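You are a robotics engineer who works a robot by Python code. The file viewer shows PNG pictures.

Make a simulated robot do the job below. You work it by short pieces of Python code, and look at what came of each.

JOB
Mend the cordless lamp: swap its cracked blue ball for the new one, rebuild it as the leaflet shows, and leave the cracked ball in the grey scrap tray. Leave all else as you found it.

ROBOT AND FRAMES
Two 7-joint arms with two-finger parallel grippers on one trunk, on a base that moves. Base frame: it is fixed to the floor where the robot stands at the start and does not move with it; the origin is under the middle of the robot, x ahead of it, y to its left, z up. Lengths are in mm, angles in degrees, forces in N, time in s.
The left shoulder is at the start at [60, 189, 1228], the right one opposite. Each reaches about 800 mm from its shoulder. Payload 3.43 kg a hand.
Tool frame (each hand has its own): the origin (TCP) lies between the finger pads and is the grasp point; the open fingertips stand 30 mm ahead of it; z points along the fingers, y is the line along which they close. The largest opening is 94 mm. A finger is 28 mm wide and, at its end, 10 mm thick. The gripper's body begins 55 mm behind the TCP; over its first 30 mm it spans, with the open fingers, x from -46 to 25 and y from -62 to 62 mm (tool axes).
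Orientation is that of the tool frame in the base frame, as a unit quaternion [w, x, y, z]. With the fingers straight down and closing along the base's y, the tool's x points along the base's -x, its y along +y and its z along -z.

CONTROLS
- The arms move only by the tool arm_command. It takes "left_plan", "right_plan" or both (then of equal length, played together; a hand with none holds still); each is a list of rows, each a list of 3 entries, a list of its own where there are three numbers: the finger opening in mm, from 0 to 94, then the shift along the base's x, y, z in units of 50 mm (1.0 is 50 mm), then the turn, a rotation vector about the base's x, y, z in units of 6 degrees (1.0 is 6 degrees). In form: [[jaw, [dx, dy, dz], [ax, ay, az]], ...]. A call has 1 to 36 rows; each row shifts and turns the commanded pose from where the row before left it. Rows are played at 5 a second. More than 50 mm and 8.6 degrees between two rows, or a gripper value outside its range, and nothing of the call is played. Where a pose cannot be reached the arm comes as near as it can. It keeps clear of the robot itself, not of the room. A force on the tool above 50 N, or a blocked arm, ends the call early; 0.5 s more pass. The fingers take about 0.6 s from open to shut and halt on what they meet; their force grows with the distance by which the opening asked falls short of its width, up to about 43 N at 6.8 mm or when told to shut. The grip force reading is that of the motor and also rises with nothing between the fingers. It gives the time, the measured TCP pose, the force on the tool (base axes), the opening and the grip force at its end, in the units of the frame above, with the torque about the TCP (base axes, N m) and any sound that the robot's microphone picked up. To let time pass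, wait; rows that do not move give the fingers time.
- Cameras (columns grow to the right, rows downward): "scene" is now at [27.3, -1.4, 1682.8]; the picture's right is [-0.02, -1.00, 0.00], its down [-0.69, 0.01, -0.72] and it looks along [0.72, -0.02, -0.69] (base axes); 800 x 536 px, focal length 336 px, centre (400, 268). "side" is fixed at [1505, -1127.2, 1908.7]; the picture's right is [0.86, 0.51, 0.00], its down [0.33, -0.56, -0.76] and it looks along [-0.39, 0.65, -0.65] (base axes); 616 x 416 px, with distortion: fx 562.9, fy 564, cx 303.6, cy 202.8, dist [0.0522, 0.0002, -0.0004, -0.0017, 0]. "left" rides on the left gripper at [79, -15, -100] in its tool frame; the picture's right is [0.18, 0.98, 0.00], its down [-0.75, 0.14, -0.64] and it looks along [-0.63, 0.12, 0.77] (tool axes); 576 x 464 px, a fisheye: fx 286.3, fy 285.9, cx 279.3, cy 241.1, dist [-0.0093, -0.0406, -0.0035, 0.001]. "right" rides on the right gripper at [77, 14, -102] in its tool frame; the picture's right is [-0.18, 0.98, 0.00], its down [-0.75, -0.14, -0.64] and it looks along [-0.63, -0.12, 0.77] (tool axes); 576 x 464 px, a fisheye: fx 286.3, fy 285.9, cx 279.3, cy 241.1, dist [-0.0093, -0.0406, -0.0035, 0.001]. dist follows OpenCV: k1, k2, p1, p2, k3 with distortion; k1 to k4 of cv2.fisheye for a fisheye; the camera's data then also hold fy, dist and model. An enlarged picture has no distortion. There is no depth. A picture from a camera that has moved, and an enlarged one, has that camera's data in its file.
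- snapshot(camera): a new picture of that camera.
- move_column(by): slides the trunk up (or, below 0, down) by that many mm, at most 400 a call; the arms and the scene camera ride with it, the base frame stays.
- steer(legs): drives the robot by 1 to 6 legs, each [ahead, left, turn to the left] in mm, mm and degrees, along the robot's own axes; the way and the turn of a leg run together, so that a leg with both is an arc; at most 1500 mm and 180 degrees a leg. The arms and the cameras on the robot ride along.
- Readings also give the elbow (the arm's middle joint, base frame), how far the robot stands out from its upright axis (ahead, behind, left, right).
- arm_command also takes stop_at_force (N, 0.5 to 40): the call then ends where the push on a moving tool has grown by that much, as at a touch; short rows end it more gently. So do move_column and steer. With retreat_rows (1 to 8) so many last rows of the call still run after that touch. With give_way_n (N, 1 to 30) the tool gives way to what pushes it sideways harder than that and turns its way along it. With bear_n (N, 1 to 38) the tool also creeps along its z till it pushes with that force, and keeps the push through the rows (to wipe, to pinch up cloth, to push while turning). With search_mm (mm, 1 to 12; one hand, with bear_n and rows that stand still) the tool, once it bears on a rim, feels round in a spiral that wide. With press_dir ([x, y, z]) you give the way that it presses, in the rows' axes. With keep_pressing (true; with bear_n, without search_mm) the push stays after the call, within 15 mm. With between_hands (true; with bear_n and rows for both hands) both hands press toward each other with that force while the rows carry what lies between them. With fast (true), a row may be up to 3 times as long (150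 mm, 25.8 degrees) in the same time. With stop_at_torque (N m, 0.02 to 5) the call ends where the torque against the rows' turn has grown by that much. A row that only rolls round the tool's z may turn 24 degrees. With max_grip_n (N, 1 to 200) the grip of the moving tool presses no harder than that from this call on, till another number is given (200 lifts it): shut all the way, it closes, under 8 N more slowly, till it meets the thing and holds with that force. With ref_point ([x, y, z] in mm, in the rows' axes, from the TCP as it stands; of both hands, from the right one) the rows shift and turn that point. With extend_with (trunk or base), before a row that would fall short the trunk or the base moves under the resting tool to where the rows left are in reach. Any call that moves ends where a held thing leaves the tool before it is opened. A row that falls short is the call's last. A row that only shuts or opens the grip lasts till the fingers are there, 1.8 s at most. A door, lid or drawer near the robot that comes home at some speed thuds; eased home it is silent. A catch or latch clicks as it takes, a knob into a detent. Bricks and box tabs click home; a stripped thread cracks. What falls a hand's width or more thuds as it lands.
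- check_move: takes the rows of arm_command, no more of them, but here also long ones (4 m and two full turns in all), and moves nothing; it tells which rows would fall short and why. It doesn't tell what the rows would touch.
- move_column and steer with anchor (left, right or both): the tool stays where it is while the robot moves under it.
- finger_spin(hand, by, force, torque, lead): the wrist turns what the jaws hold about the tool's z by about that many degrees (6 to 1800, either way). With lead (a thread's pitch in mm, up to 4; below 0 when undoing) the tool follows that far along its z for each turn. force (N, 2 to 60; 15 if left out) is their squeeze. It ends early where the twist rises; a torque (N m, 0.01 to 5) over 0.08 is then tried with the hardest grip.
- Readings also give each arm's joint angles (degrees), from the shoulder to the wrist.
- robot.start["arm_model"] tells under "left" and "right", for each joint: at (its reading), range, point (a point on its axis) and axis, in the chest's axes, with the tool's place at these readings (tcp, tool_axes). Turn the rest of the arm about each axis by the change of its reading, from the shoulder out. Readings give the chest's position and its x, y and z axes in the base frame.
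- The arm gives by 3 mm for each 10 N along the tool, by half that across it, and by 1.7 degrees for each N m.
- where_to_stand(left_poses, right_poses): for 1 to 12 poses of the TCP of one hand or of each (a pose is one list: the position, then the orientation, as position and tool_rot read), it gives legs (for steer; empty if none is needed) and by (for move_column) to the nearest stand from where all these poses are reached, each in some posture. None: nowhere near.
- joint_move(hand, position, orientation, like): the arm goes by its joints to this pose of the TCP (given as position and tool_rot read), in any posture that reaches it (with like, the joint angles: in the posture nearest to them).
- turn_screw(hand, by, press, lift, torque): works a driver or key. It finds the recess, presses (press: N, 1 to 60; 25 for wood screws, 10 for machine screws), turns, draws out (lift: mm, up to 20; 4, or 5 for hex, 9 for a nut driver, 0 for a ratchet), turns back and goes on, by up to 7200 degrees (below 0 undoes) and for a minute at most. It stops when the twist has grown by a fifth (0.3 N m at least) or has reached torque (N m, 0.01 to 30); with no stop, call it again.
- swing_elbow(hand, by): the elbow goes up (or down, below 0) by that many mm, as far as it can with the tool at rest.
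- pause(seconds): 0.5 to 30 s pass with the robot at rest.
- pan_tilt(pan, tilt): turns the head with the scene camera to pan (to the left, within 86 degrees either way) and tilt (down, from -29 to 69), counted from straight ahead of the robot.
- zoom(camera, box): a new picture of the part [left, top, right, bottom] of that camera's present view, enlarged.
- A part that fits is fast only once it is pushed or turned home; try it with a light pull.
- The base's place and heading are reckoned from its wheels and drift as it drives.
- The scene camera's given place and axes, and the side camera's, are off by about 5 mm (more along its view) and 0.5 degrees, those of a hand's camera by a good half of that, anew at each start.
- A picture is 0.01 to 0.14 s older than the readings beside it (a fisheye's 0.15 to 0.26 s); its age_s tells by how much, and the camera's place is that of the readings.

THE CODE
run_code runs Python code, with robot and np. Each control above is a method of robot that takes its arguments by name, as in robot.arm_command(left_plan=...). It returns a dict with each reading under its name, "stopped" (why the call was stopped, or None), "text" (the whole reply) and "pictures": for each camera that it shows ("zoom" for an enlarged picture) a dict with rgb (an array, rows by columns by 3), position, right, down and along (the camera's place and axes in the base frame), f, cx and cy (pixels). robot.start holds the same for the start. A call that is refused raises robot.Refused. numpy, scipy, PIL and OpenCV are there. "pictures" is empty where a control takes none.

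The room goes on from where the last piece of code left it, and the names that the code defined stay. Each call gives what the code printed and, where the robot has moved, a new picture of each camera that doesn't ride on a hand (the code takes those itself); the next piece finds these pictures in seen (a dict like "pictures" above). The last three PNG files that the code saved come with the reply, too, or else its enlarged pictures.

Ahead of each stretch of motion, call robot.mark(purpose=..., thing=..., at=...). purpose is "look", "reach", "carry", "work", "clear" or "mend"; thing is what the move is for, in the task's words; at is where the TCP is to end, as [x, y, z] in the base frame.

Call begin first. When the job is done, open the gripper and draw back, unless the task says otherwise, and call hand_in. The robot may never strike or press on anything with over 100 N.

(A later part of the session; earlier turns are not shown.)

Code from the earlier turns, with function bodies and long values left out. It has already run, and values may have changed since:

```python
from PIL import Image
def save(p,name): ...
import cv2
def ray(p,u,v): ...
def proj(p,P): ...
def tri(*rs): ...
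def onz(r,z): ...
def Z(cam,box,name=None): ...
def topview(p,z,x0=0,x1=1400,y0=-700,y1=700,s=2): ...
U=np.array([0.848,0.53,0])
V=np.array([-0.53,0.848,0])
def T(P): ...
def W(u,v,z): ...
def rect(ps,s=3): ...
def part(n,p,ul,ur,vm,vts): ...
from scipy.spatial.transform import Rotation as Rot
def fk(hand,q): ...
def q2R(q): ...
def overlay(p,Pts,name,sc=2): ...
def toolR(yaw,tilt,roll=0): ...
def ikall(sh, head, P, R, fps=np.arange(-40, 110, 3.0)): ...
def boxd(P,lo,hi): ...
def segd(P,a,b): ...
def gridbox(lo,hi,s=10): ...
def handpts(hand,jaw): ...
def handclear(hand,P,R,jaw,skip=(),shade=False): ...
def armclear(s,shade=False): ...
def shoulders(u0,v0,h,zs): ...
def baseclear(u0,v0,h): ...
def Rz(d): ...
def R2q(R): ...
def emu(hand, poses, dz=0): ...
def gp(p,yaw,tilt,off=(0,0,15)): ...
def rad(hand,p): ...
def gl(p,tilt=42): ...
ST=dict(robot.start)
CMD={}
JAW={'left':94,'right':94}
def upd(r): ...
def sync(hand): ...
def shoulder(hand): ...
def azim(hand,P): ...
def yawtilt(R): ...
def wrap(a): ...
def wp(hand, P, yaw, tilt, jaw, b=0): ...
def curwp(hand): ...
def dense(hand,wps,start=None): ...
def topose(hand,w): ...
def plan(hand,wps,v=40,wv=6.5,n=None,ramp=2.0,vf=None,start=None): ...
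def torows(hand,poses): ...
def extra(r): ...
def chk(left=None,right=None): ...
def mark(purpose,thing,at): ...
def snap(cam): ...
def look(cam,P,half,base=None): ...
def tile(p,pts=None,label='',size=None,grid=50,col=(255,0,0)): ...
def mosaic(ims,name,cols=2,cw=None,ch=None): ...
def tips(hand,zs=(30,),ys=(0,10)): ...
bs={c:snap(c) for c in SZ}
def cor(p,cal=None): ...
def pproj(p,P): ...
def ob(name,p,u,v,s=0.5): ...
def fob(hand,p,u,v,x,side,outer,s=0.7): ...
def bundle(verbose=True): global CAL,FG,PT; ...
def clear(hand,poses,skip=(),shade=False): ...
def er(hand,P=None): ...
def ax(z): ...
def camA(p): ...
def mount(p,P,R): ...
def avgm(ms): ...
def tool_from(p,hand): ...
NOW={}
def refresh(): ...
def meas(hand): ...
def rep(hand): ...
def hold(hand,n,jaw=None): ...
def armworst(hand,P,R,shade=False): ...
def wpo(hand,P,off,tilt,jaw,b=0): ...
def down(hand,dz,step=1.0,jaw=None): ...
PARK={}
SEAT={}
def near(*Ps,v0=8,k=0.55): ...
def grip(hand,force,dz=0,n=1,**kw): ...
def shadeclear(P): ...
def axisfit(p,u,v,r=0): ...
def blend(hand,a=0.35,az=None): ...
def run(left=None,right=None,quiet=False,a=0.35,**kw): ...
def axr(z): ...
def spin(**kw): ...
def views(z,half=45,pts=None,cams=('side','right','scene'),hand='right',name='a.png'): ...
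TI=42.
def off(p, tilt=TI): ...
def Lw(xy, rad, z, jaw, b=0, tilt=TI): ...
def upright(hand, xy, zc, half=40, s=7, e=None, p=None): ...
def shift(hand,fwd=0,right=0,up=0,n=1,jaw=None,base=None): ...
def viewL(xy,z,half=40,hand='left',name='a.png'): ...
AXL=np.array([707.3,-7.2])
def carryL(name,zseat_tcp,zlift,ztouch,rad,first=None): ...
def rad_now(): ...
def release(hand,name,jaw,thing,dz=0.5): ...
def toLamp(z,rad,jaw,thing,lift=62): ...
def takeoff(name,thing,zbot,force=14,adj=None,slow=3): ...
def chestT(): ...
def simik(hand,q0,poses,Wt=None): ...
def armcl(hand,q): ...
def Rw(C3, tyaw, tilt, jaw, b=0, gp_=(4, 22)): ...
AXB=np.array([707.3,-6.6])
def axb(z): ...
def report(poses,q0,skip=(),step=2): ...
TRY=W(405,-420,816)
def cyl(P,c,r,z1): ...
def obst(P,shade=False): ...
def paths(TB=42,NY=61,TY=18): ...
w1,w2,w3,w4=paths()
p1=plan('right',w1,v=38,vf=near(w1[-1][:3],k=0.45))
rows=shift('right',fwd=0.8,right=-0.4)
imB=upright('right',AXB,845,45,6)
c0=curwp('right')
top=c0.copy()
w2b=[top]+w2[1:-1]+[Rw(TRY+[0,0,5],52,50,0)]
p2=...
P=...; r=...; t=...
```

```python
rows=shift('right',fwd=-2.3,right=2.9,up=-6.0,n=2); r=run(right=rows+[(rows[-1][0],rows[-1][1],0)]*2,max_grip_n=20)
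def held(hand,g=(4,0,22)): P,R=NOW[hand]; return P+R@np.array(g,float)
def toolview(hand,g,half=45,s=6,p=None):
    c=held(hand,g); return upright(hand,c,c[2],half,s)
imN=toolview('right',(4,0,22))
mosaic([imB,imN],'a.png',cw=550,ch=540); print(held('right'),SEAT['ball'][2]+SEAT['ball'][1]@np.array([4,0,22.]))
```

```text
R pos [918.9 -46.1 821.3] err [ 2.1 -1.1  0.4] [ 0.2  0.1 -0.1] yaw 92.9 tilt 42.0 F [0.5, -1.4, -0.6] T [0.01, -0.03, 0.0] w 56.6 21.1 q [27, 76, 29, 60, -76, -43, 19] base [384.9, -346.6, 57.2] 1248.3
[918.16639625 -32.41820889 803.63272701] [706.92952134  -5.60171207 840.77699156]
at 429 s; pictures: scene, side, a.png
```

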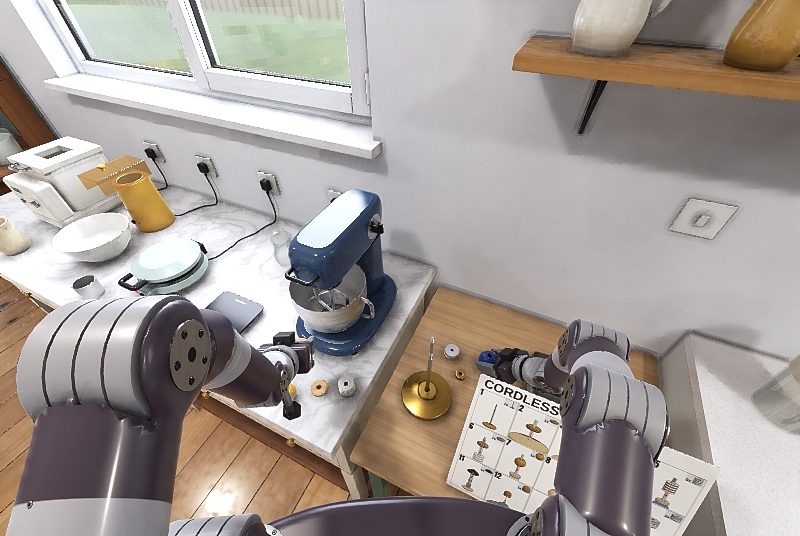

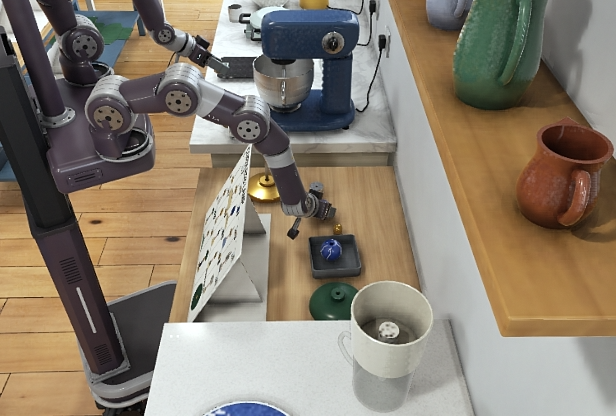

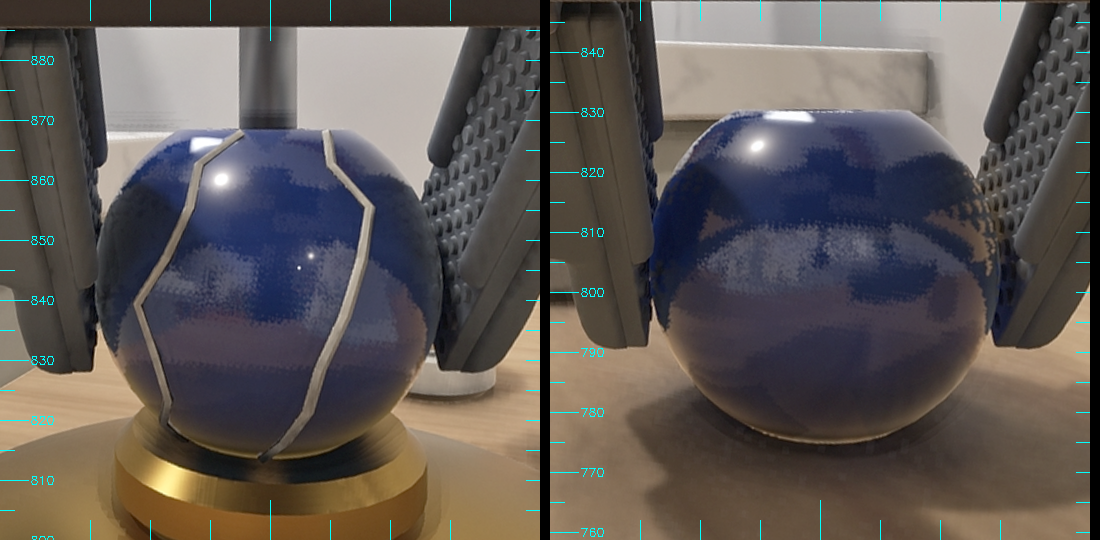

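```python
P=CMD['right'][0].copy(); c0=curwp('right'); up_=c0.copy(); up_[2]=P[2]+290; up_[5]=0; up_[6]=90
AXB=np.array([707.1,-5.9])
w4=[up_,Rw(W(295,-170,1110),36,42,0,50),Rw(axb(1118),18,42,0,15),Rw(axb(1097),18,42,0)]
p4=plan('right',w4,v=36,vf=near(P,w4[-1][:3],k=0.35)); report(p4,ST['right_joint angles'],step=4); t=chk(right=p4); print(t)
def aimview(hand,xy,z,half=40,name='a.png'):
    sd=look('side',[xy[0],xy[1],z-5],half*1.2,bs['side']); sc=look('scene',[xy[0],xy[1],z],half*1.2,bs['scene'])
    line=[[xy[0],xy[1],zz] for zz in range(1010,1130,10)]
    mosaic([upright(hand,xy,z,half,s=280/half),tile(cor(sd),line),tile(cor(sc),line)],name,cw=800,ch=600); return sd,sc
if 'every row' in t:
    mark('carry','new blue ball',SEAT['ball'][0]); r=run(right=p4); sd,sc=aimview('right',AXB,1080,45)
```

```text
0 [382.0, -262.0, 825.0] [27, 75, 29, 61, -76, -43, 19] (12.2, 'table') (38.8, 'leaflet')
4 [382.0, -262.0, 906.0] [27, 59, 32, 74, -77, -42, 21] (50.1, 'leaflet') (58.7, 'leaflet')
8 [380.0, -261.0, 1049.0] [27, 36, 27, 91, -87, -41, 35] (74.7, 'leaflet') (130.9, 'leaflet')
12 [304.0, -196.0, 1124.0] [8, 4, 41, 109, -41, -27, 21] (63.7, 'leaflet') (168.5, 'leaflet')
16 [221.0, -129.0, 1134.0] [-24, -2, 42, 116, 49, -29, -24] (37.3, 'rod') (213.9, 'leaflet')
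19 [211.0, -122.0, 1115.0] [-28, 2, 44, 114, 53, -33, -22] (17.3, 'rod') (202.9, 'rod')
every row is in reach
R pos [ 699.4  -16.5 1116.7] err [ 1.1 -0.1  2. ] [ 0.1 -0.   0.3] yaw 50.3 tilt 41.9 F [0.5, -0.7, -1.0] T [-0.01, 0.01, 0.0] w 56.6 21.4 q [-28, 1, 44, 115, 51, -33, -21] base [384.9, -346.6, 57.2] 1248.1
at 434 s; pictures: scene, side, a.png
```

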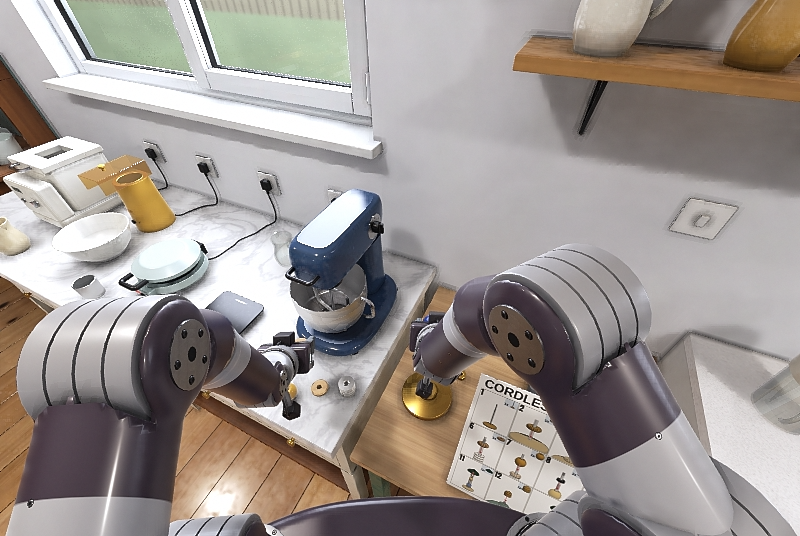

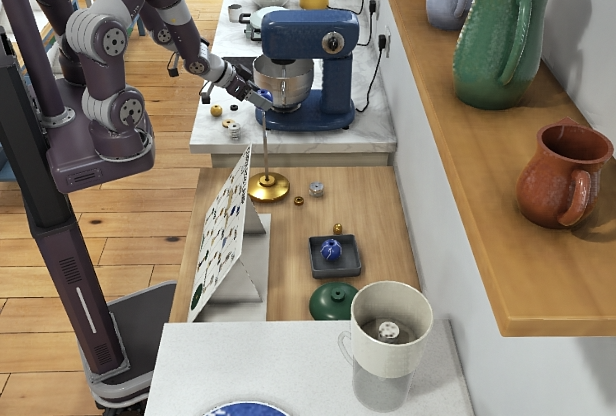

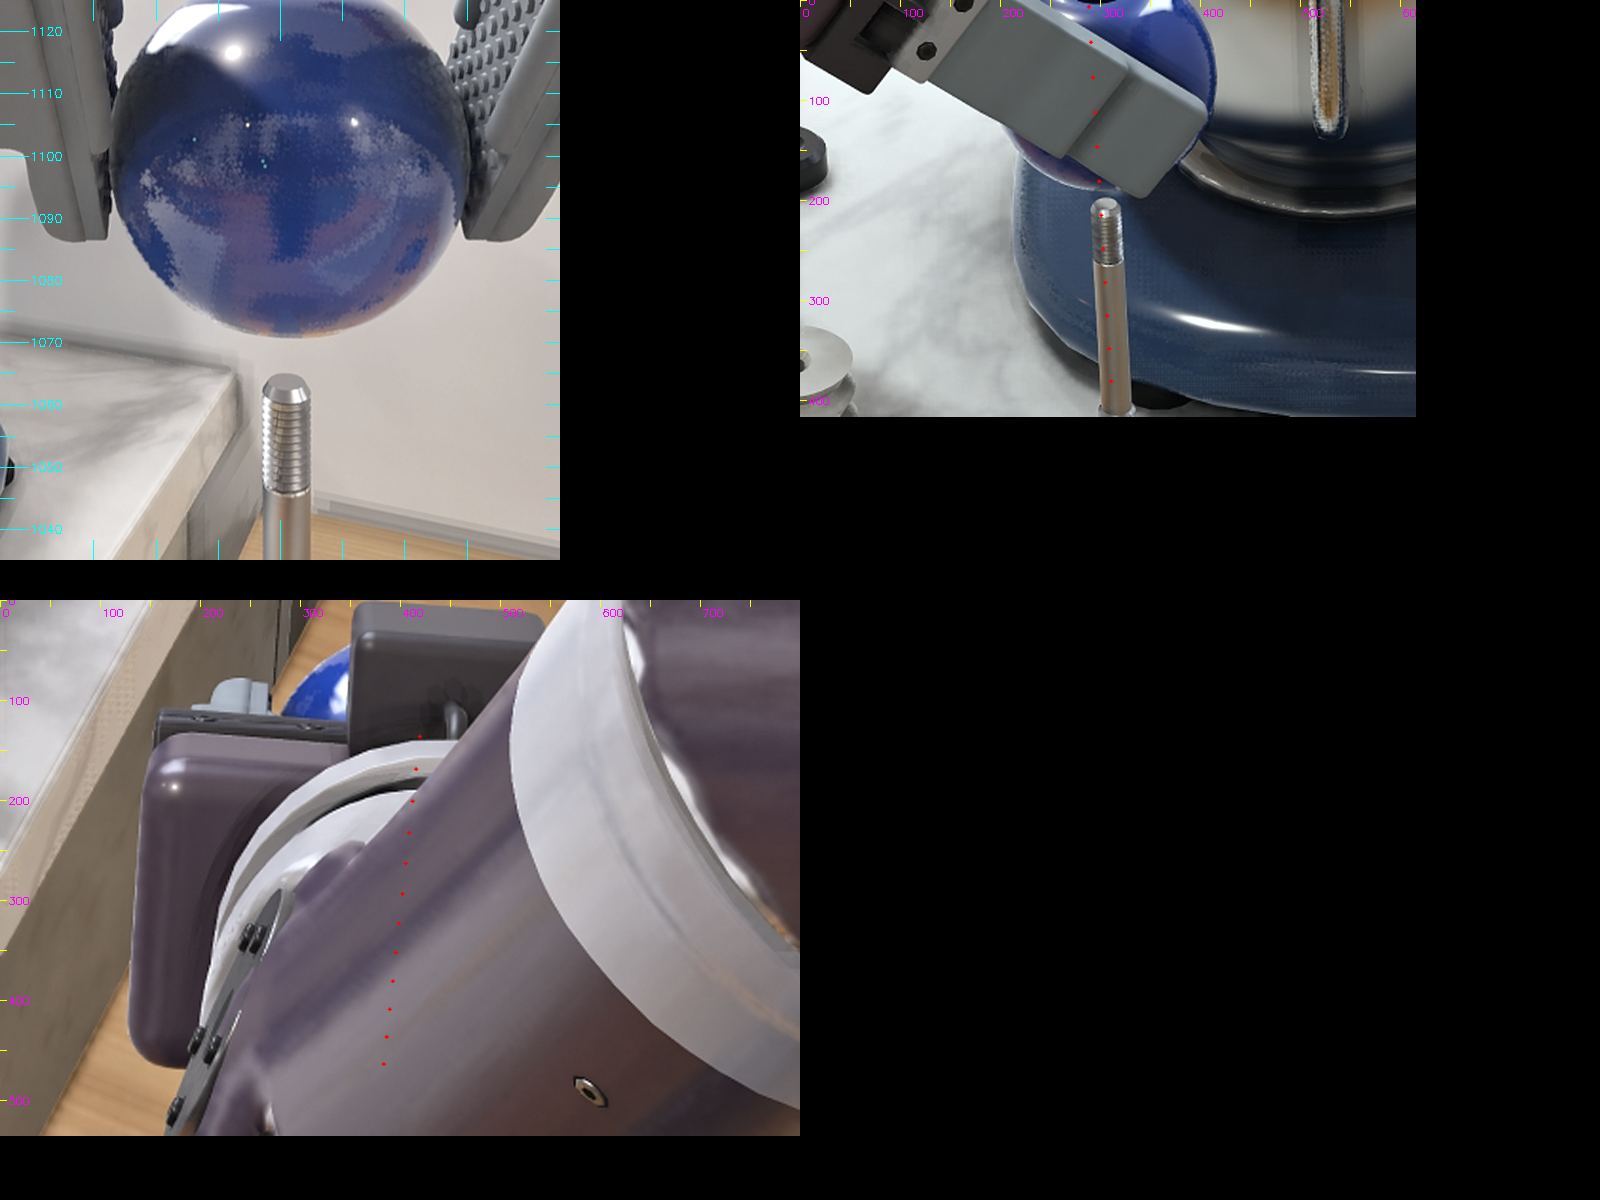

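```python
sd=look('side',axb(1092),55,bs['side']); c=cor(sd)
im=tile(c,[axb(z) for z in range(1010,1140,10)]); Image.fromarray(cv2.resize(im,None,fx=2,fy=2,interpolation=cv2.INTER_CUBIC)).save('a.png'); print(pproj(c,axb(1100)),c['f'])
```

```text
(array([292.64061893, 139.08915629]), np.float64(1555.7046083504458)) 6043.9
at 434 s; pictures: a.png
```

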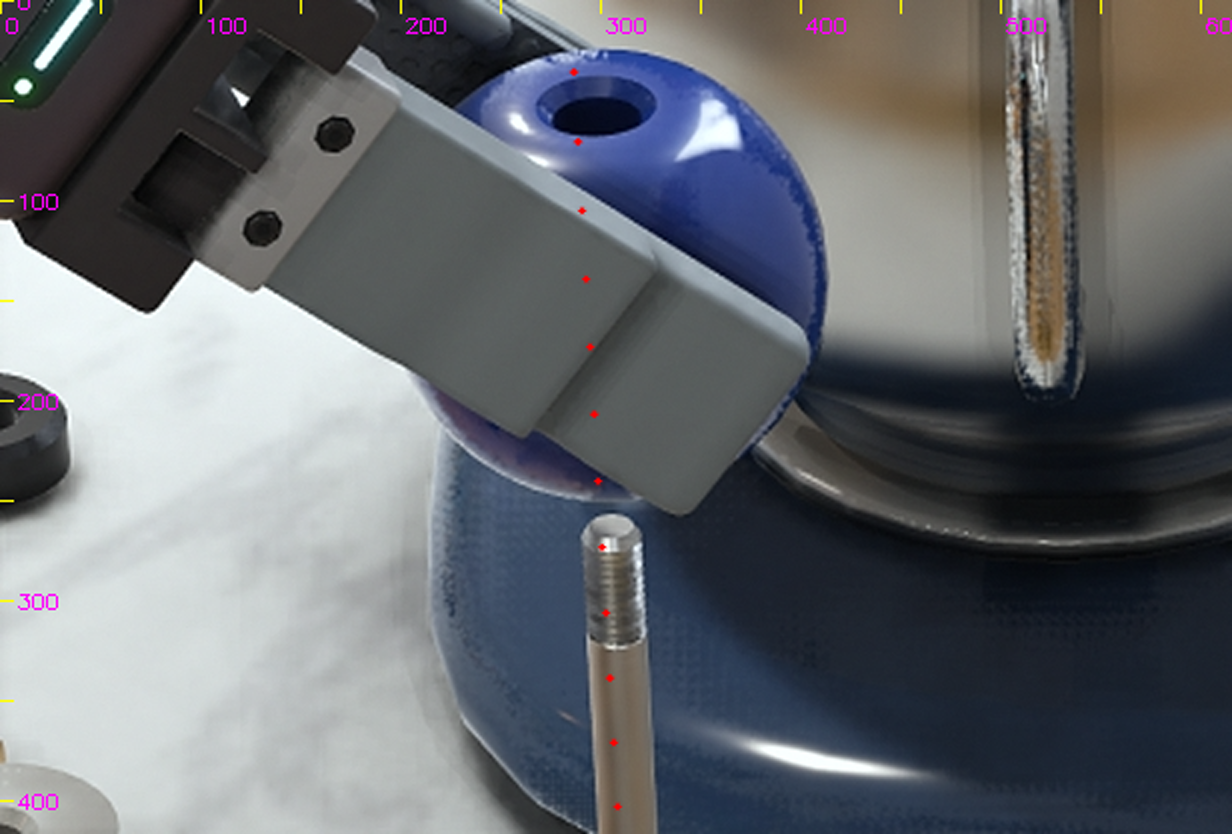

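```python
def line(hand,Pe,Re=None,v=20,v0=6,jaw=None):
    P,R=CMD[hand]; L_=np.linalg.norm(Pe-P); s=[0.]
    while s[-1]<L_-1e-6: d=min(s[-1],L_-s[-1]); s.append(min(L_,s[-1]+min(v,v0+0.45*d)))
    rv=Rot.from_matrix((R if Re is None else Re)@R.T).as_rotvec()
    return [(P+(Pe-P)*x/L_,Rot.from_rotvec(rv*x/L_).as_matrix()@R,JAW[hand] if jaw is None else jaw) for x in s[1:]]
def enter(hand,fwd,right,depth,step=3.5,F=4):
    a_=shift(hand,fwd=fwd,right=right,up=-2); n=int(np.ceil((depth-2)/step)); b_=shift(hand,up=-(depth-2),n=n,base=a_[-1])
    return run(**{hand:a_+b_},stop_at_force=F,a=0.15)
r=enter('right',-1.25,-0.7,28)
if not r['stopped']:
    Ps=SEAT['ball'][0]; Pe=np.array([*(0.5*(Ps[:2]+CMD['right'][0][:2])),Ps[2]+6])
    r=run(right=line('right',Pe,v=20),a=0.15)
    if not r['stopped']: r=run(right=down('right',12,1.2),stop_at_force=3.5)
viewL(AXB,NOW['right'][0][2]-15,half=50,hand='right')
```

```text
R pos [ 696.9  -16.1 1089.6] err [-0.5  0.8  2.2] [-0.1 -0.1  0.2] yaw 50.3 tilt 42.0 F [-0.6, -0.9, -2.4] T [-0.01, 0.02, 0.01] w 56.6 21.5 q [-28, 4, 48, 112, 47, -36, -16] base [384.9, -346.6, 57.2] 1248.1
R pos [699.  -15.8 864. ] err [ 1.3  0.6 -0.5] [ 0.  -0.1 -0.1] yaw 50.0 tilt 41.9 F [3.4, -2.0, 0.1] T [-0.01, -0.02, -0.06] w 56.6 21.3 q [-28, 45, 63, 76, 34, -51, 3] base [384.9, -346.6, 57.2] 1242.3
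  >> ['stopped in row 6 (right hand): the force on the tool changed by as much as was asked; the commanded pose now l']
R pos [697.3 -15.7 860.1] err [-0.6  0.6  7.6] [-0.1  0.   0. ] yaw 50.1 tilt 42.0 F [2.0, -0.7, -1.6] T [-0.04, 0.06, -0.02] w 56.6 21.0 q [-28, 46, 63, 76, 33, -52, 3] base [384.9, -346.6, 57.2] 1242.3
at 441 s; pictures: scene, side, a.png
```

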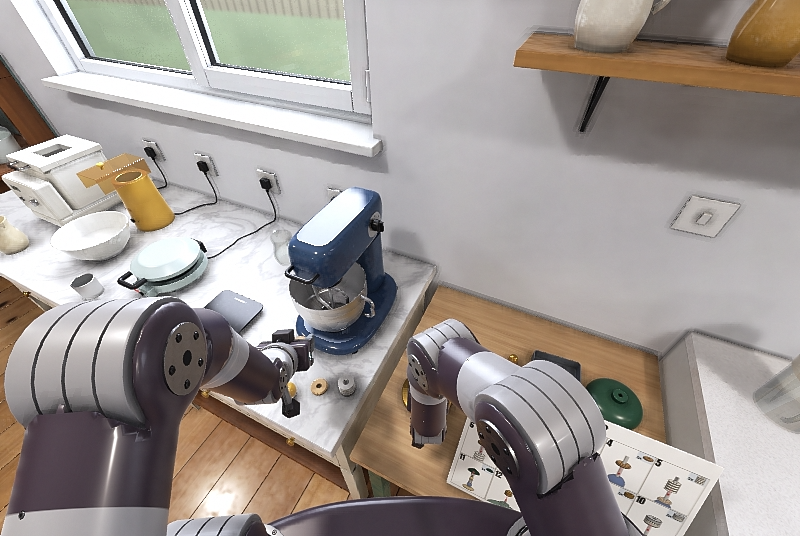

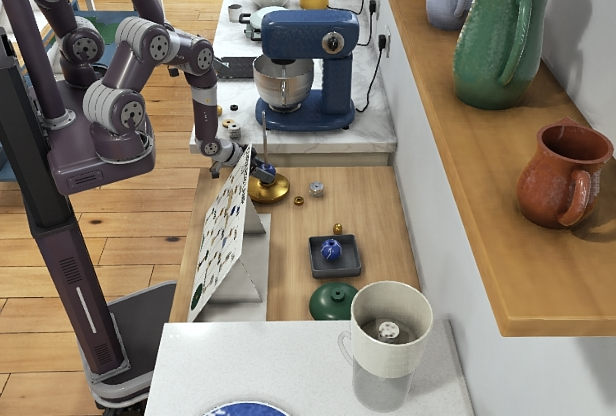

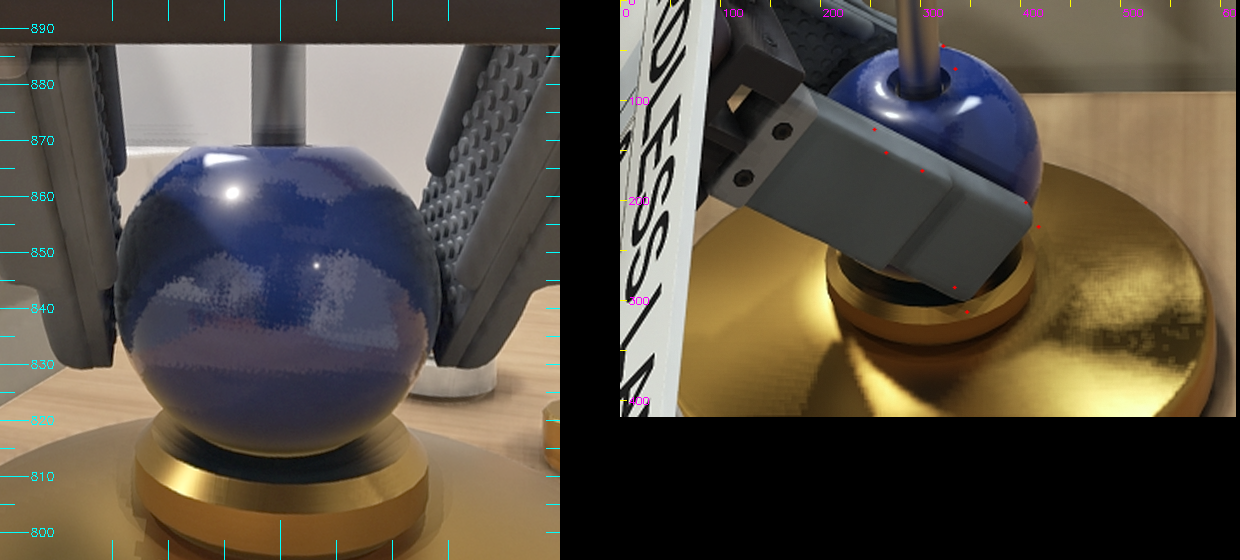

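```python
release('right','newball',76,'new blue ball',dz=0.4)
P=CMD['right'][0].copy(); eT=U*np.cos(np.radians(18))+V*np.sin(np.radians(18))
wr=[Rw(axb(860)-eT*52,18,42,76,40),wpo('right',W(140,-115,985),0,60,76,40),wpo('right',W(150,-140,1120),0,86,60,45),wpo('right',W(262,-232,1135),28,90,50,50),wpo('right',W(350,-285,1060),75,90,42)]
pr=plan('right',wr,v=38,vf=near(P,k=0.45)); report(pr,ST['right_joint angles'],step=3)
Pd,rr,_,_=SEAT['disc4']; print(Pd,rr)
e=wp('left',[Pd[0],Pd[1],1062+27+7],None,TI,0); top=e.copy(); top[2]+=20; top[6]=18
pl=plan('left',[wp('left',W(140,-30,1116),None,TI,0,60),top,e],v=36,vf=near(e[:3],k=0.4))
pl2=hold('left',len(pr)-5)+pl; t=chk(pl2,pr); print(len(pr),len(pl2),t)
if 'every row' in t:
    mark('carry','lower wood disc',Pd); r=run(pl2,pr); sd,sc=aimview('left',AXL,1065,32)
```

```text
0 [208.0, -122.0, 861.0] [-29, 46, 63, 76, 34, -52, 3] (24.2, 'lbase') (68.8, 'leaflet')
3 [164.0, -133.0, 891.0] [-33, 35, 67, 87, 32, -53, 7] (27.9, 'leaflet') (102.2, 'leaflet')
6 [147.0, -122.0, 950.0] [-26, 18, 62, 102, 12, -38, 1] (30.6, 'rod') (117.5, 'leaflet')
9 [144.0, -124.0, 1034.0] [-22, 5, 46, 110, -1, -2, 1] (32.7, 'rod') (168.2, 'rod')
12 [174.0, -159.0, 1122.0] [-14, 5, 30, 104, 1, 37, -7] (58.4, 'rod') (226.1, 'rod')
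15 [260.0, -229.0, 1127.0] [2, 14, 26, 94, 0, 45, -30] (58.4, 'leaflet') (244.7, 'rod')
18 [315.0, -264.0, 1090.0] [9, 25, 26, 85, 0, 45, -57] (78.7, 'leaflet') (228.8, 'leaflet')
21 [350.0, -285.0, 1060.0] [13, 33, 25, 78, 0, 45, -75] (115.8, 'leaflet') (220.6, 'leaflet')
[698.31306415 -10.65264517 895.44905415] 9.619076379441925
22 29 every row is in reach
L pos [ 699.    -8.9 1096.3] err [0.7 1.8 0.3] [ 0.  -0.1  0.1] yaw 23.2 tilt 41.9 F [-0.2, -0.5, 0.0] T [0.02, -0.02, 0.0] w 43.9 13.0 q [-34, 7, 51, 97, 0, -23, 0] base [384.9, -346.6, 57.2] 1249.5
R pos [ 901.6  -82.  1058.8] err [-0.8 -0.7 -1.2] [ 0.2 -0.  -0.1] yaw 119.6 tilt 89.8 F [-0.3, -0.2, 0.5] T [0.06, -0.01, 0.02] w 41.5 0.1 q [13, 34, 24, 80, 0, 43, -75] base [384.9, -346.6, 57.2] 1249.5
at 450 s; pictures: scene, side, a.png
```

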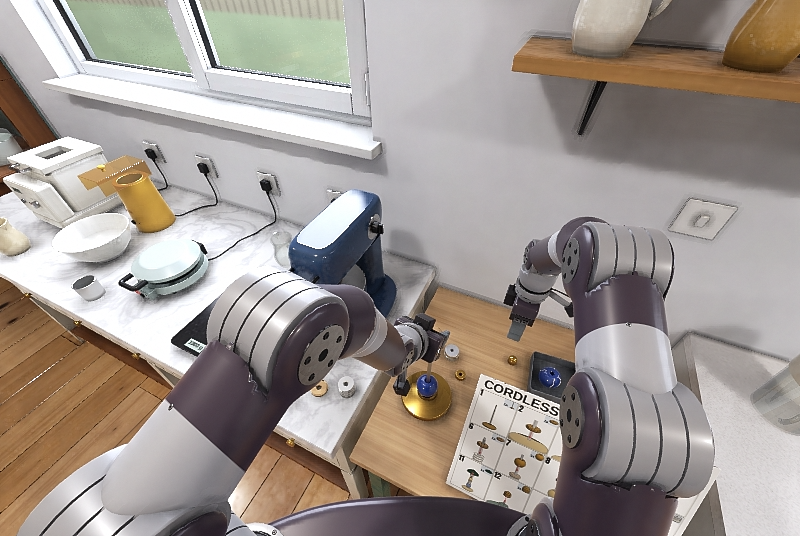

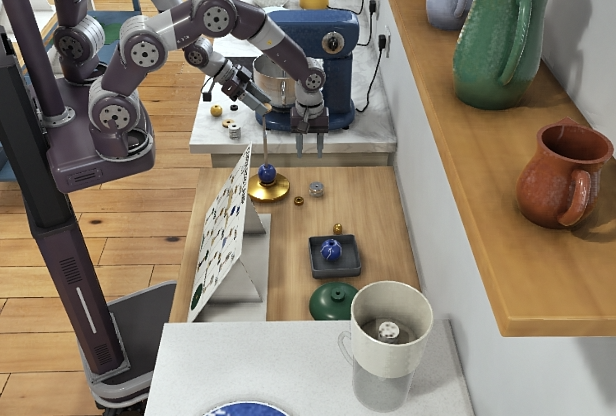

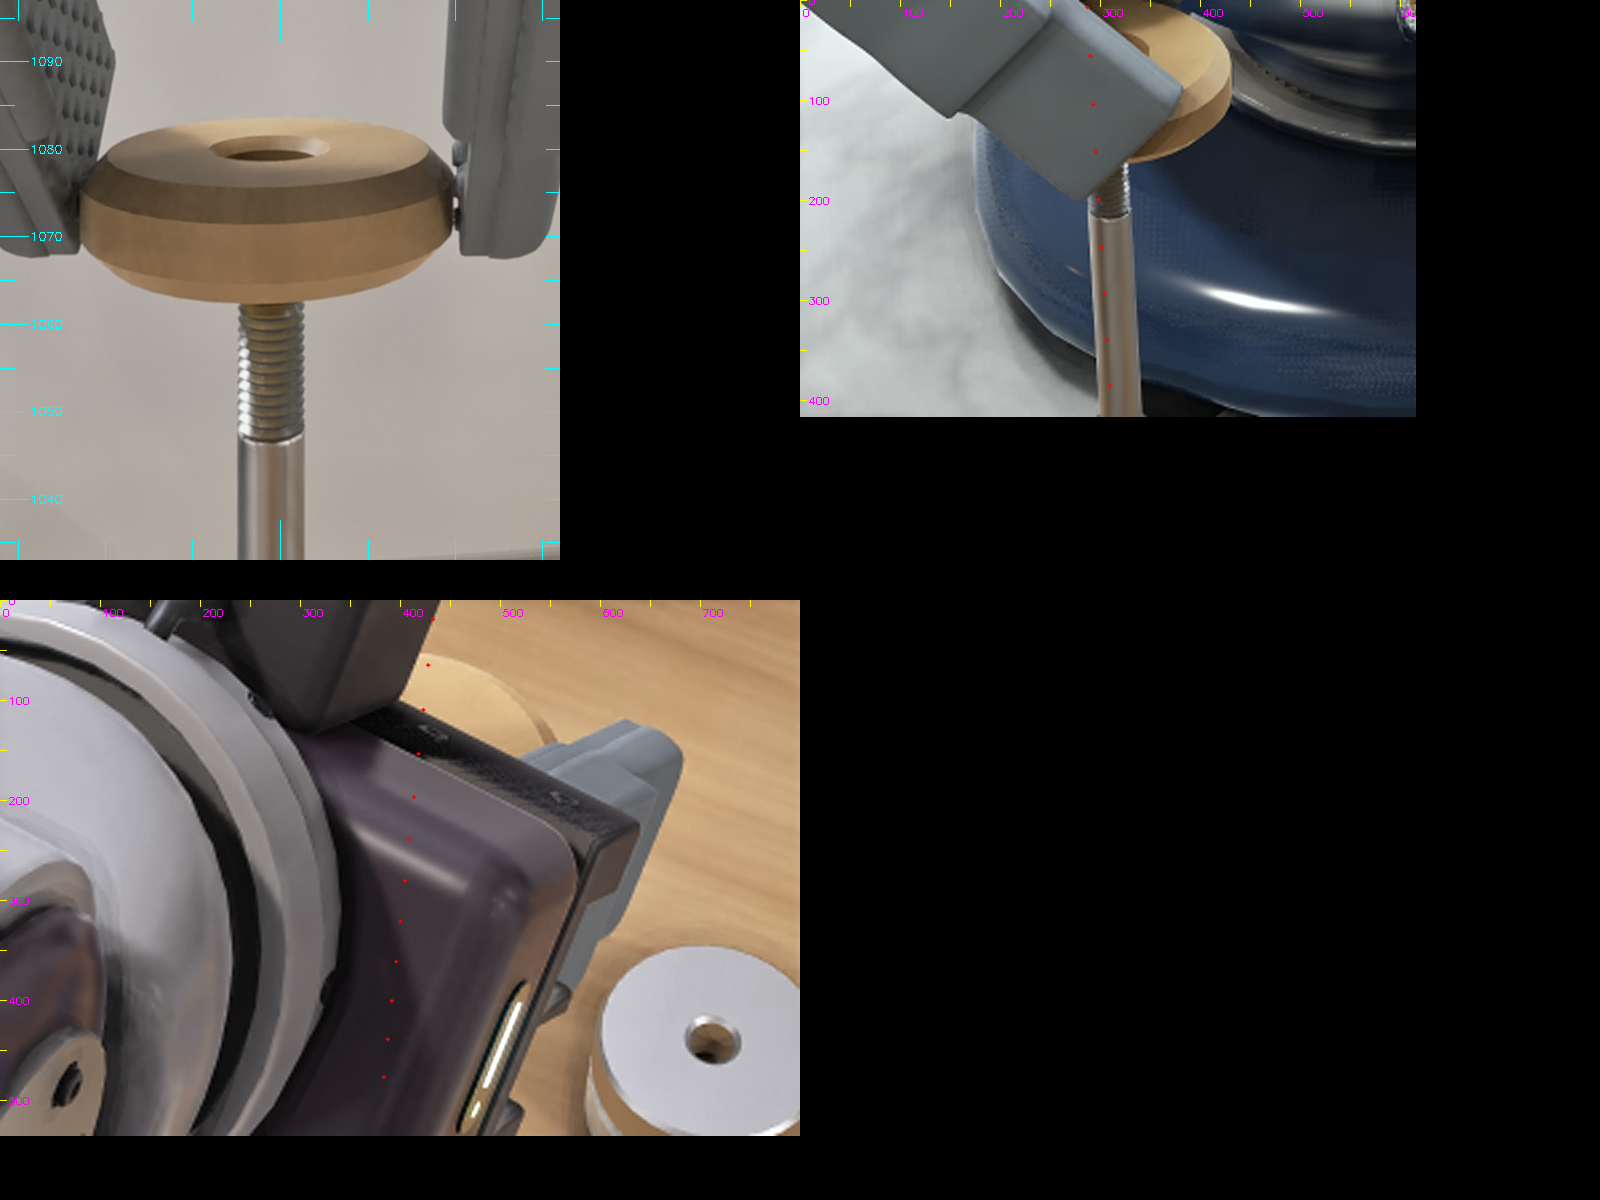

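```python
def thread(name,fwd,right,depth=20,F=3.5,zoff=0):
    r=enter('left',fwd,right,depth,step=3,F=F)
    if r['stopped']: return False
    Ps=SEAT[name][0]; Pc=CMD['left'][0]; Pe=np.array([*(Pc[:2]+BIAS),Ps[2]+6+zoff])
    r=run(left=line('left',Pe,v=20),a=0.15)
    if r['stopped']: return False
    r=run(left=down('left',13,1.2),stop_at_force=3,a=0.15); return bool(r['stopped'])
BIAS=0.8*er('left')[:2]
ok=thread('disc4',-2.0,0.1); print(ok,SEAT['disc4'])
viewL(AXL,NOW['left'][0][2]-25)
```

```text
L pos [ 696.2  -11.3 1076.7] err [-0.6 -0.4  0.7] [-0.1 -0.1  0.2] yaw 23.3 tilt 41.9 F [0.1, 0.4, -0.4] T [0.02, -0.01, -0.01] w 43.9 13.2 q [-34, 9, 52, 96, 0, -26, 0] base [384.9, -346.6, 57.2] 1249.5
L pos [698.2 -12.4 902. ] err [ 0.8 -1.8  0.5] [-0.1  0.1  0.1] yaw 23.3 tilt 42.1 F [-0.6, 0.8, 0.5] T [-0.04, -0.03, 0.02] w 43.8 13.2 q [-34, 40, 59, 74, 0, -42, 0] base [384.9, -346.6, 57.2] 1242.4
  >> ['stopped in row 6 (left hand): the force on the tool changed by as much as was asked; the commanded pose now li']
L pos [697.2 -11.3 895.5] err [-0.3 -0.3  7. ] [-0.3 -0.  -0. ] yaw 23.2 tilt 42.0 F [0.5, 0.1, -0.3] T [-0.04, -0.02, 0.03] w 43.8 13.5 q [-34, 41, 59, 73, 0, -42, 0] base [384.9, -346.6, 57.2] 1242.4
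True (array([698.31306415, -10.65264517, 895.44905415]), 9.619076379441925, array([698.66306287, -10.61127905, 895.32005153]), 44.3)
at 456 s; pictures: scene, side, a.png
```

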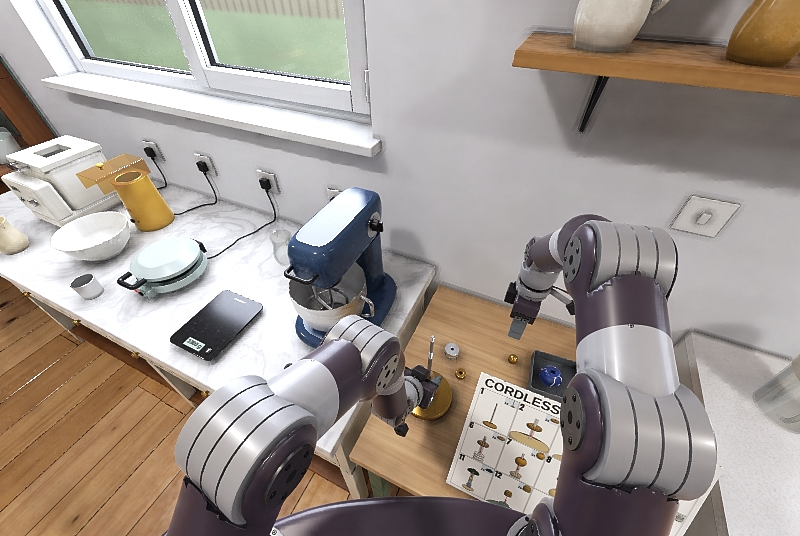

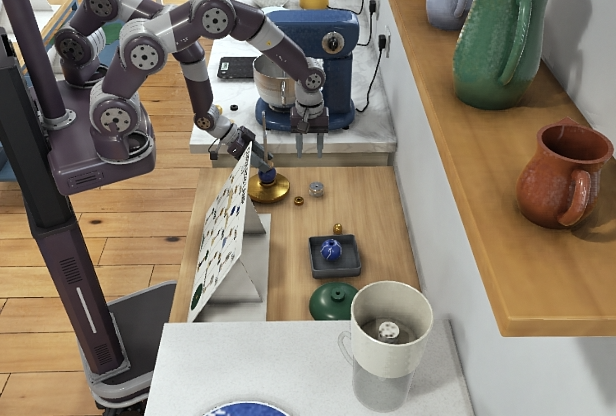

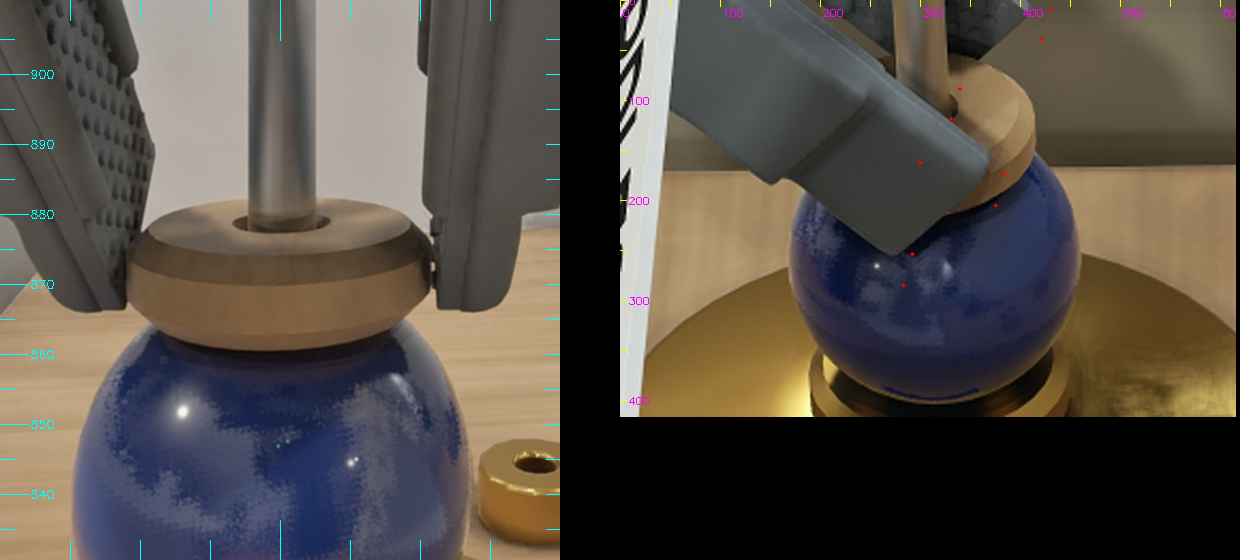

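```python
def fetch(name,jaw,thing,lift=62,dz=0.6):
    P=CMD['left'][0].copy(); Pp=PARK[name][0]+[0,0,dz]; e=wp('left',Pp,None,TI,jaw); zc=max(P[2]+12,Pp[2]+lift)
    ws=[wp('left',P+[0,0,10]-er('left')*48,None,TI,JAW['left'],30),wp('left',W(120,-35,(zc+P[2]+25)/2+12),None,TI,jaw,50),wp('left',Pp+[0,0,lift]-er('left',Pp)*12,None,TI,jaw,40),e]
    pl=plan('left',ws,v=38,vf=near(P,e[:3],v0=7,k=0.45)); t=chk(pl); cs=clear('left',pl); print(len(pl),t,[c[0] for c in cs])
    if 'every row' not in t: return None
    mark('reach',thing,e[:3]); r=run(left=pl); c=Pp+er('left',Pp)*SEAT[name][1]; viewL(c,878); return r
def letgo(jaw,thing,dz=0.4):
    mark('clear',thing,CMD['left'][0]-er('left')*48)
    return run(left=down('left',dz)+down('left',dz,jaw=jaw)*2,quiet=True)
letgo(59,'lower wood disc')
r=fetch('ribbed',55,'white ribbed piece',lift=66)
```

```text
14 every row is in reach [21.4, 21.9, 22.3, 30.7, 39.8, 55.6, 59.9, 64.4, 44.2, 40.6, 28.4, 15.3, 7.3, 4.6]
L pos [512.8  82.1 895.9] err [-0.6  1.1  1.8] [-0.1 -0.1 -0.3] yaw 47.8 tilt 42.0 F [0.9, -0.7, -0.3] T [0.03, 0.03, 0.01] w 56.0 0.0 q [-9, 32, 71, 86, 0, -58, 0] base [384.9, -346.6, 57.2] 1241.8
at 461 s; pictures: scene, side, a.png
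```

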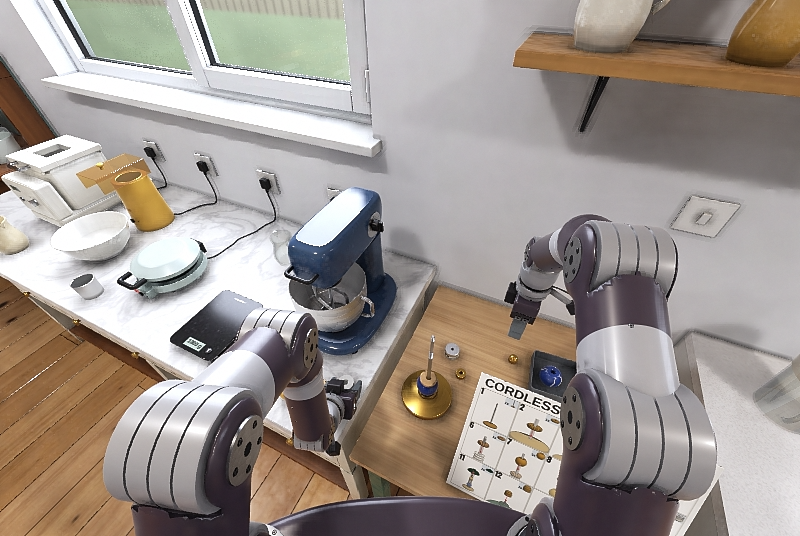

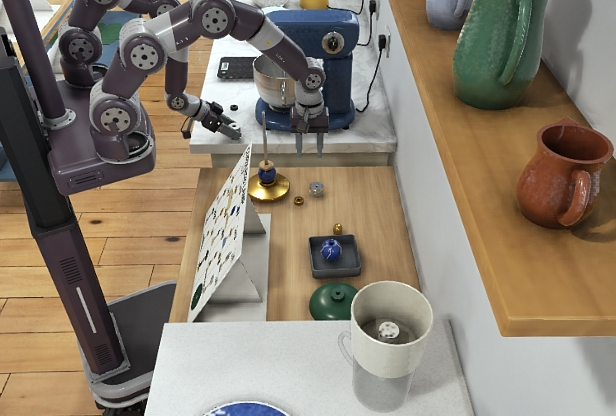

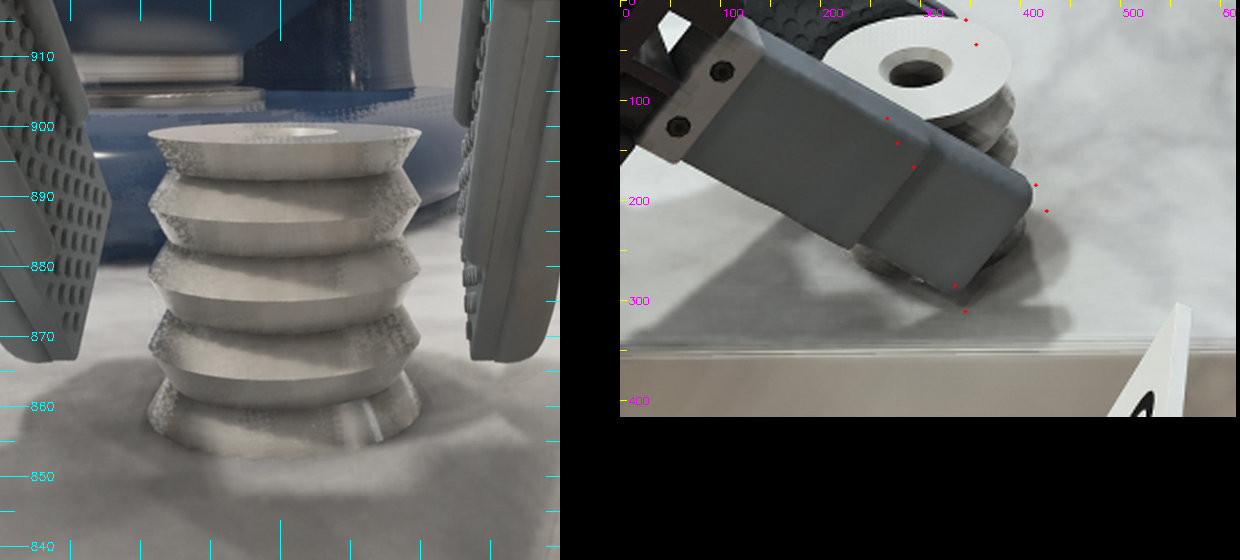

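```python
def bring(name,thing,hbot,zc,adj=None,force=14,half=34):
    rows=shift('left',**adj) if adj else []; P,R=(rows[-1][:2] if rows else CMD['left'])
    r=run(left=rows+[(P,R,0)]*2,max_grip_n=force)
    if abs(ST['left_grip_width']-SEAT[name][3])>2.5: print('odd width',SEAT[name][3]); return None
    P=CMD['left'][0].copy(); Ps=SEAT[name][0]; xy=Ps[:2]-1.6*er('left')[:2]
    if 'DXY' in globals(): xy=xy+DXY
    e=wp('left',[xy[0],xy[1],1065+6+hbot],None,TI,0); top=e.copy(); top[2]+=20; top[6]=18
    pl=plan('left',[wp('left',P+[0,0,80]-er('left',P)*4,None,TI,0,55),wp('left',W(120,-25,top[2]-8),None,TI,0,70),top,e],v=38,vf=near(P,e[:3],k=0.4))
    t=chk(pl); print(len(pl),t,min(clear('left',pl,skip=('rod','counter'))))
    if 'every row' not in t: return None
    mark('carry',thing,Ps); r=run(left=pl)
    z=1071+zc; sd=look('side',[*AXL,z-3],half*1.35,bs['side']); c=cor(sd); print('side px/mm',c['f']/pproj(c,[*AXL,z])[1])
    mosaic([upright('left',AXL,z-8,half,s=280/half),tile(c,[[*AXL,zz] for zz in range(1010,1130,10)])],'a.png',cw=620,ch=560); print('hand px/mm',280/half); return r
r=bring('ribbed','white ribbed piece',35,20,adj=dict(right=1.4,up=-1.6),half=42)
```

```text
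L pos [514.2  81.5 894. ] err [-0.1  1.   0.9] [ 0.2 -0.2  0.2] yaw 48.2 tilt 41.8 F [-1.3, 0.1, 1.9] T [-0.02, -0.03, 0.02] w 39.5 11.9 q [-10, 33, 71, 86, 1, -58, 0] base [384.9, -346.6, 57.2] 1241.8
16 every row is in reach (36.8, 'mixer')
L pos [ 695.1  -11.4 1105.9] err [ 0.1  0.6 -0.1] [0.  0.3 0.2] yaw 23.3 tilt 42.3 F [0.5, 0.7, -1.0] T [-0.01, 0.01, 0.01] w 39.5 12.5 q [-34, 7, 46, 100, 1, -22, 0] base [384.9, -346.6, 57.2] 1249.9
side px/mm 3.7771041809803845
hand px/mm 6.666666666666667
at 466 s; pictures: scene, side, a.png
```

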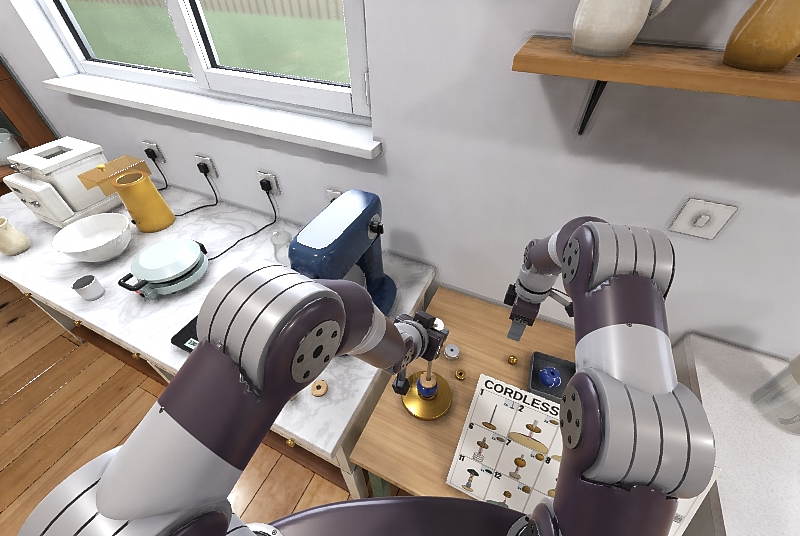

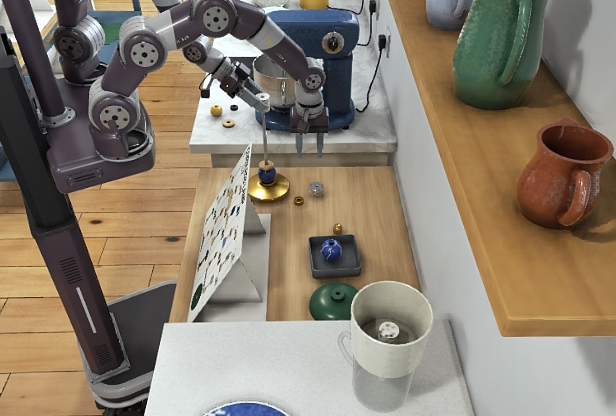

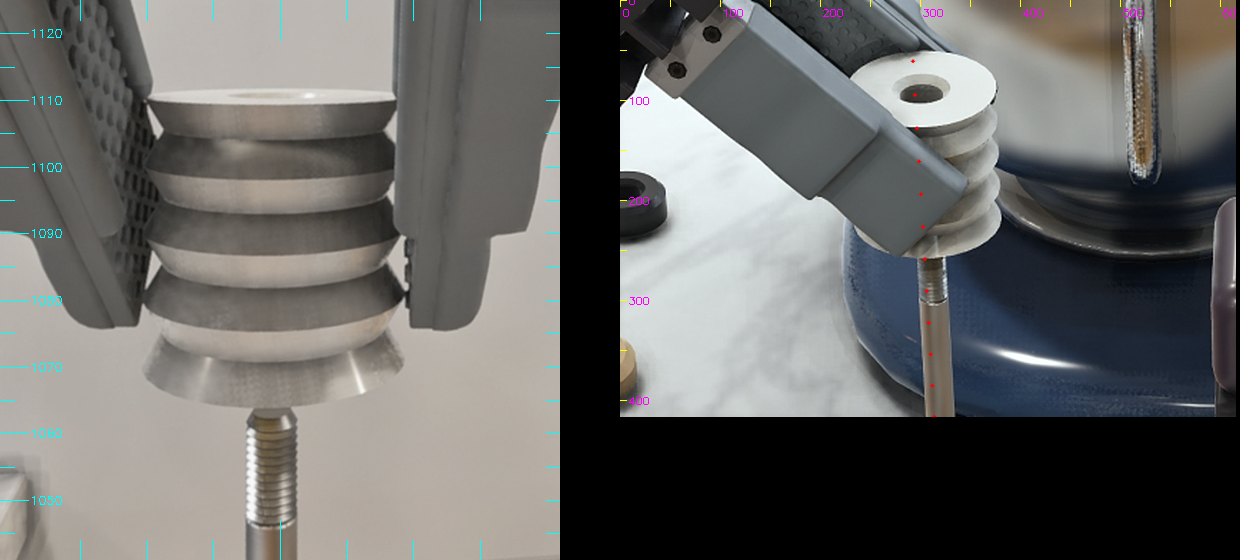

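```python
ok=thread('ribbed',0.3,-0.2,depth=22); print(ok,SEAT['ribbed'][0])
im=upright('left',AXL,NOW['left'][0][2]-20,40,7); Image.fromarray(im).save('b.png')
if ok and abs(NOW['left'][0][2]-SEAT['ribbed'][0][2])<3:
    letgo(55,'white ribbed piece')
    r=fetch('disc6',58,'upper wood disc',lift=60,dz=2.0)
```

```text
L pos [ 695.5  -12.8 1082.5] err [ 0.3 -1.3 -1.5] [-0.   0.1  0.1] yaw 23.3 tilt 42.2 F [-0.3, -0.3, -0.8] T [0.01, 0.0, 0.04] w 39.5 12.6 q [-34, 10, 48, 99, 0, -26, 0] base [384.9, -346.6, 57.2] 1249.9
L pos [694.7 -12.3 920.3] err [-1.3 -0.9  0.4] [-0.   0.1  0.1] yaw 23.3 tilt 42.2 F [-0.7, 0.5, -0.9] T [0.0, 0.04, 0.03] w 39.5 11.8 q [-34, 37, 56, 80, 0, -42, 0] base [384.9, -346.6, 57.2] 1241.6
  >> ['stopped in row 7 (left hand): the force on the tool changed by as much as was asked; the commanded pose now li']
L pos [695.4 -11.4 914.4] err [-0.4  0.1  7.4] [ 0.  -0.1  0. ] yaw 23.2 tilt 42.1 F [0.4, -0.4, -0.3] T [0.03, 0.0, -0.01] w 39.5 12.9 q [-34, 38, 56, 79, 0, -42, 0] base [384.9, -346.6, 57.2] 1241.6
True [696.4617313  -11.39984703 913.92672551]
15 every row is in reach [20.4, 20.4, 21.8, 31.4, 45.3, 64.6, 65.9, 50.5, 46.6, 48.2, 37.8, 28.0, 13.8, 5.3, 2.5]
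L pos [458.3 127.3 893.4] err [-0.5  1.   1.5] [ 0.  -0.3 -0.2] yaw 58.7 tilt 41.8 F [-0.2, 0.3, 0.1] T [0.04, -0.03, -0.01] w 58.0 0.1 q [1, 35, 68, 87, 0, -59, 0] base [384.9, -346.6, 57.2] 1241.8
at 479 s; pictures: scene, side, b.png, a.png
```

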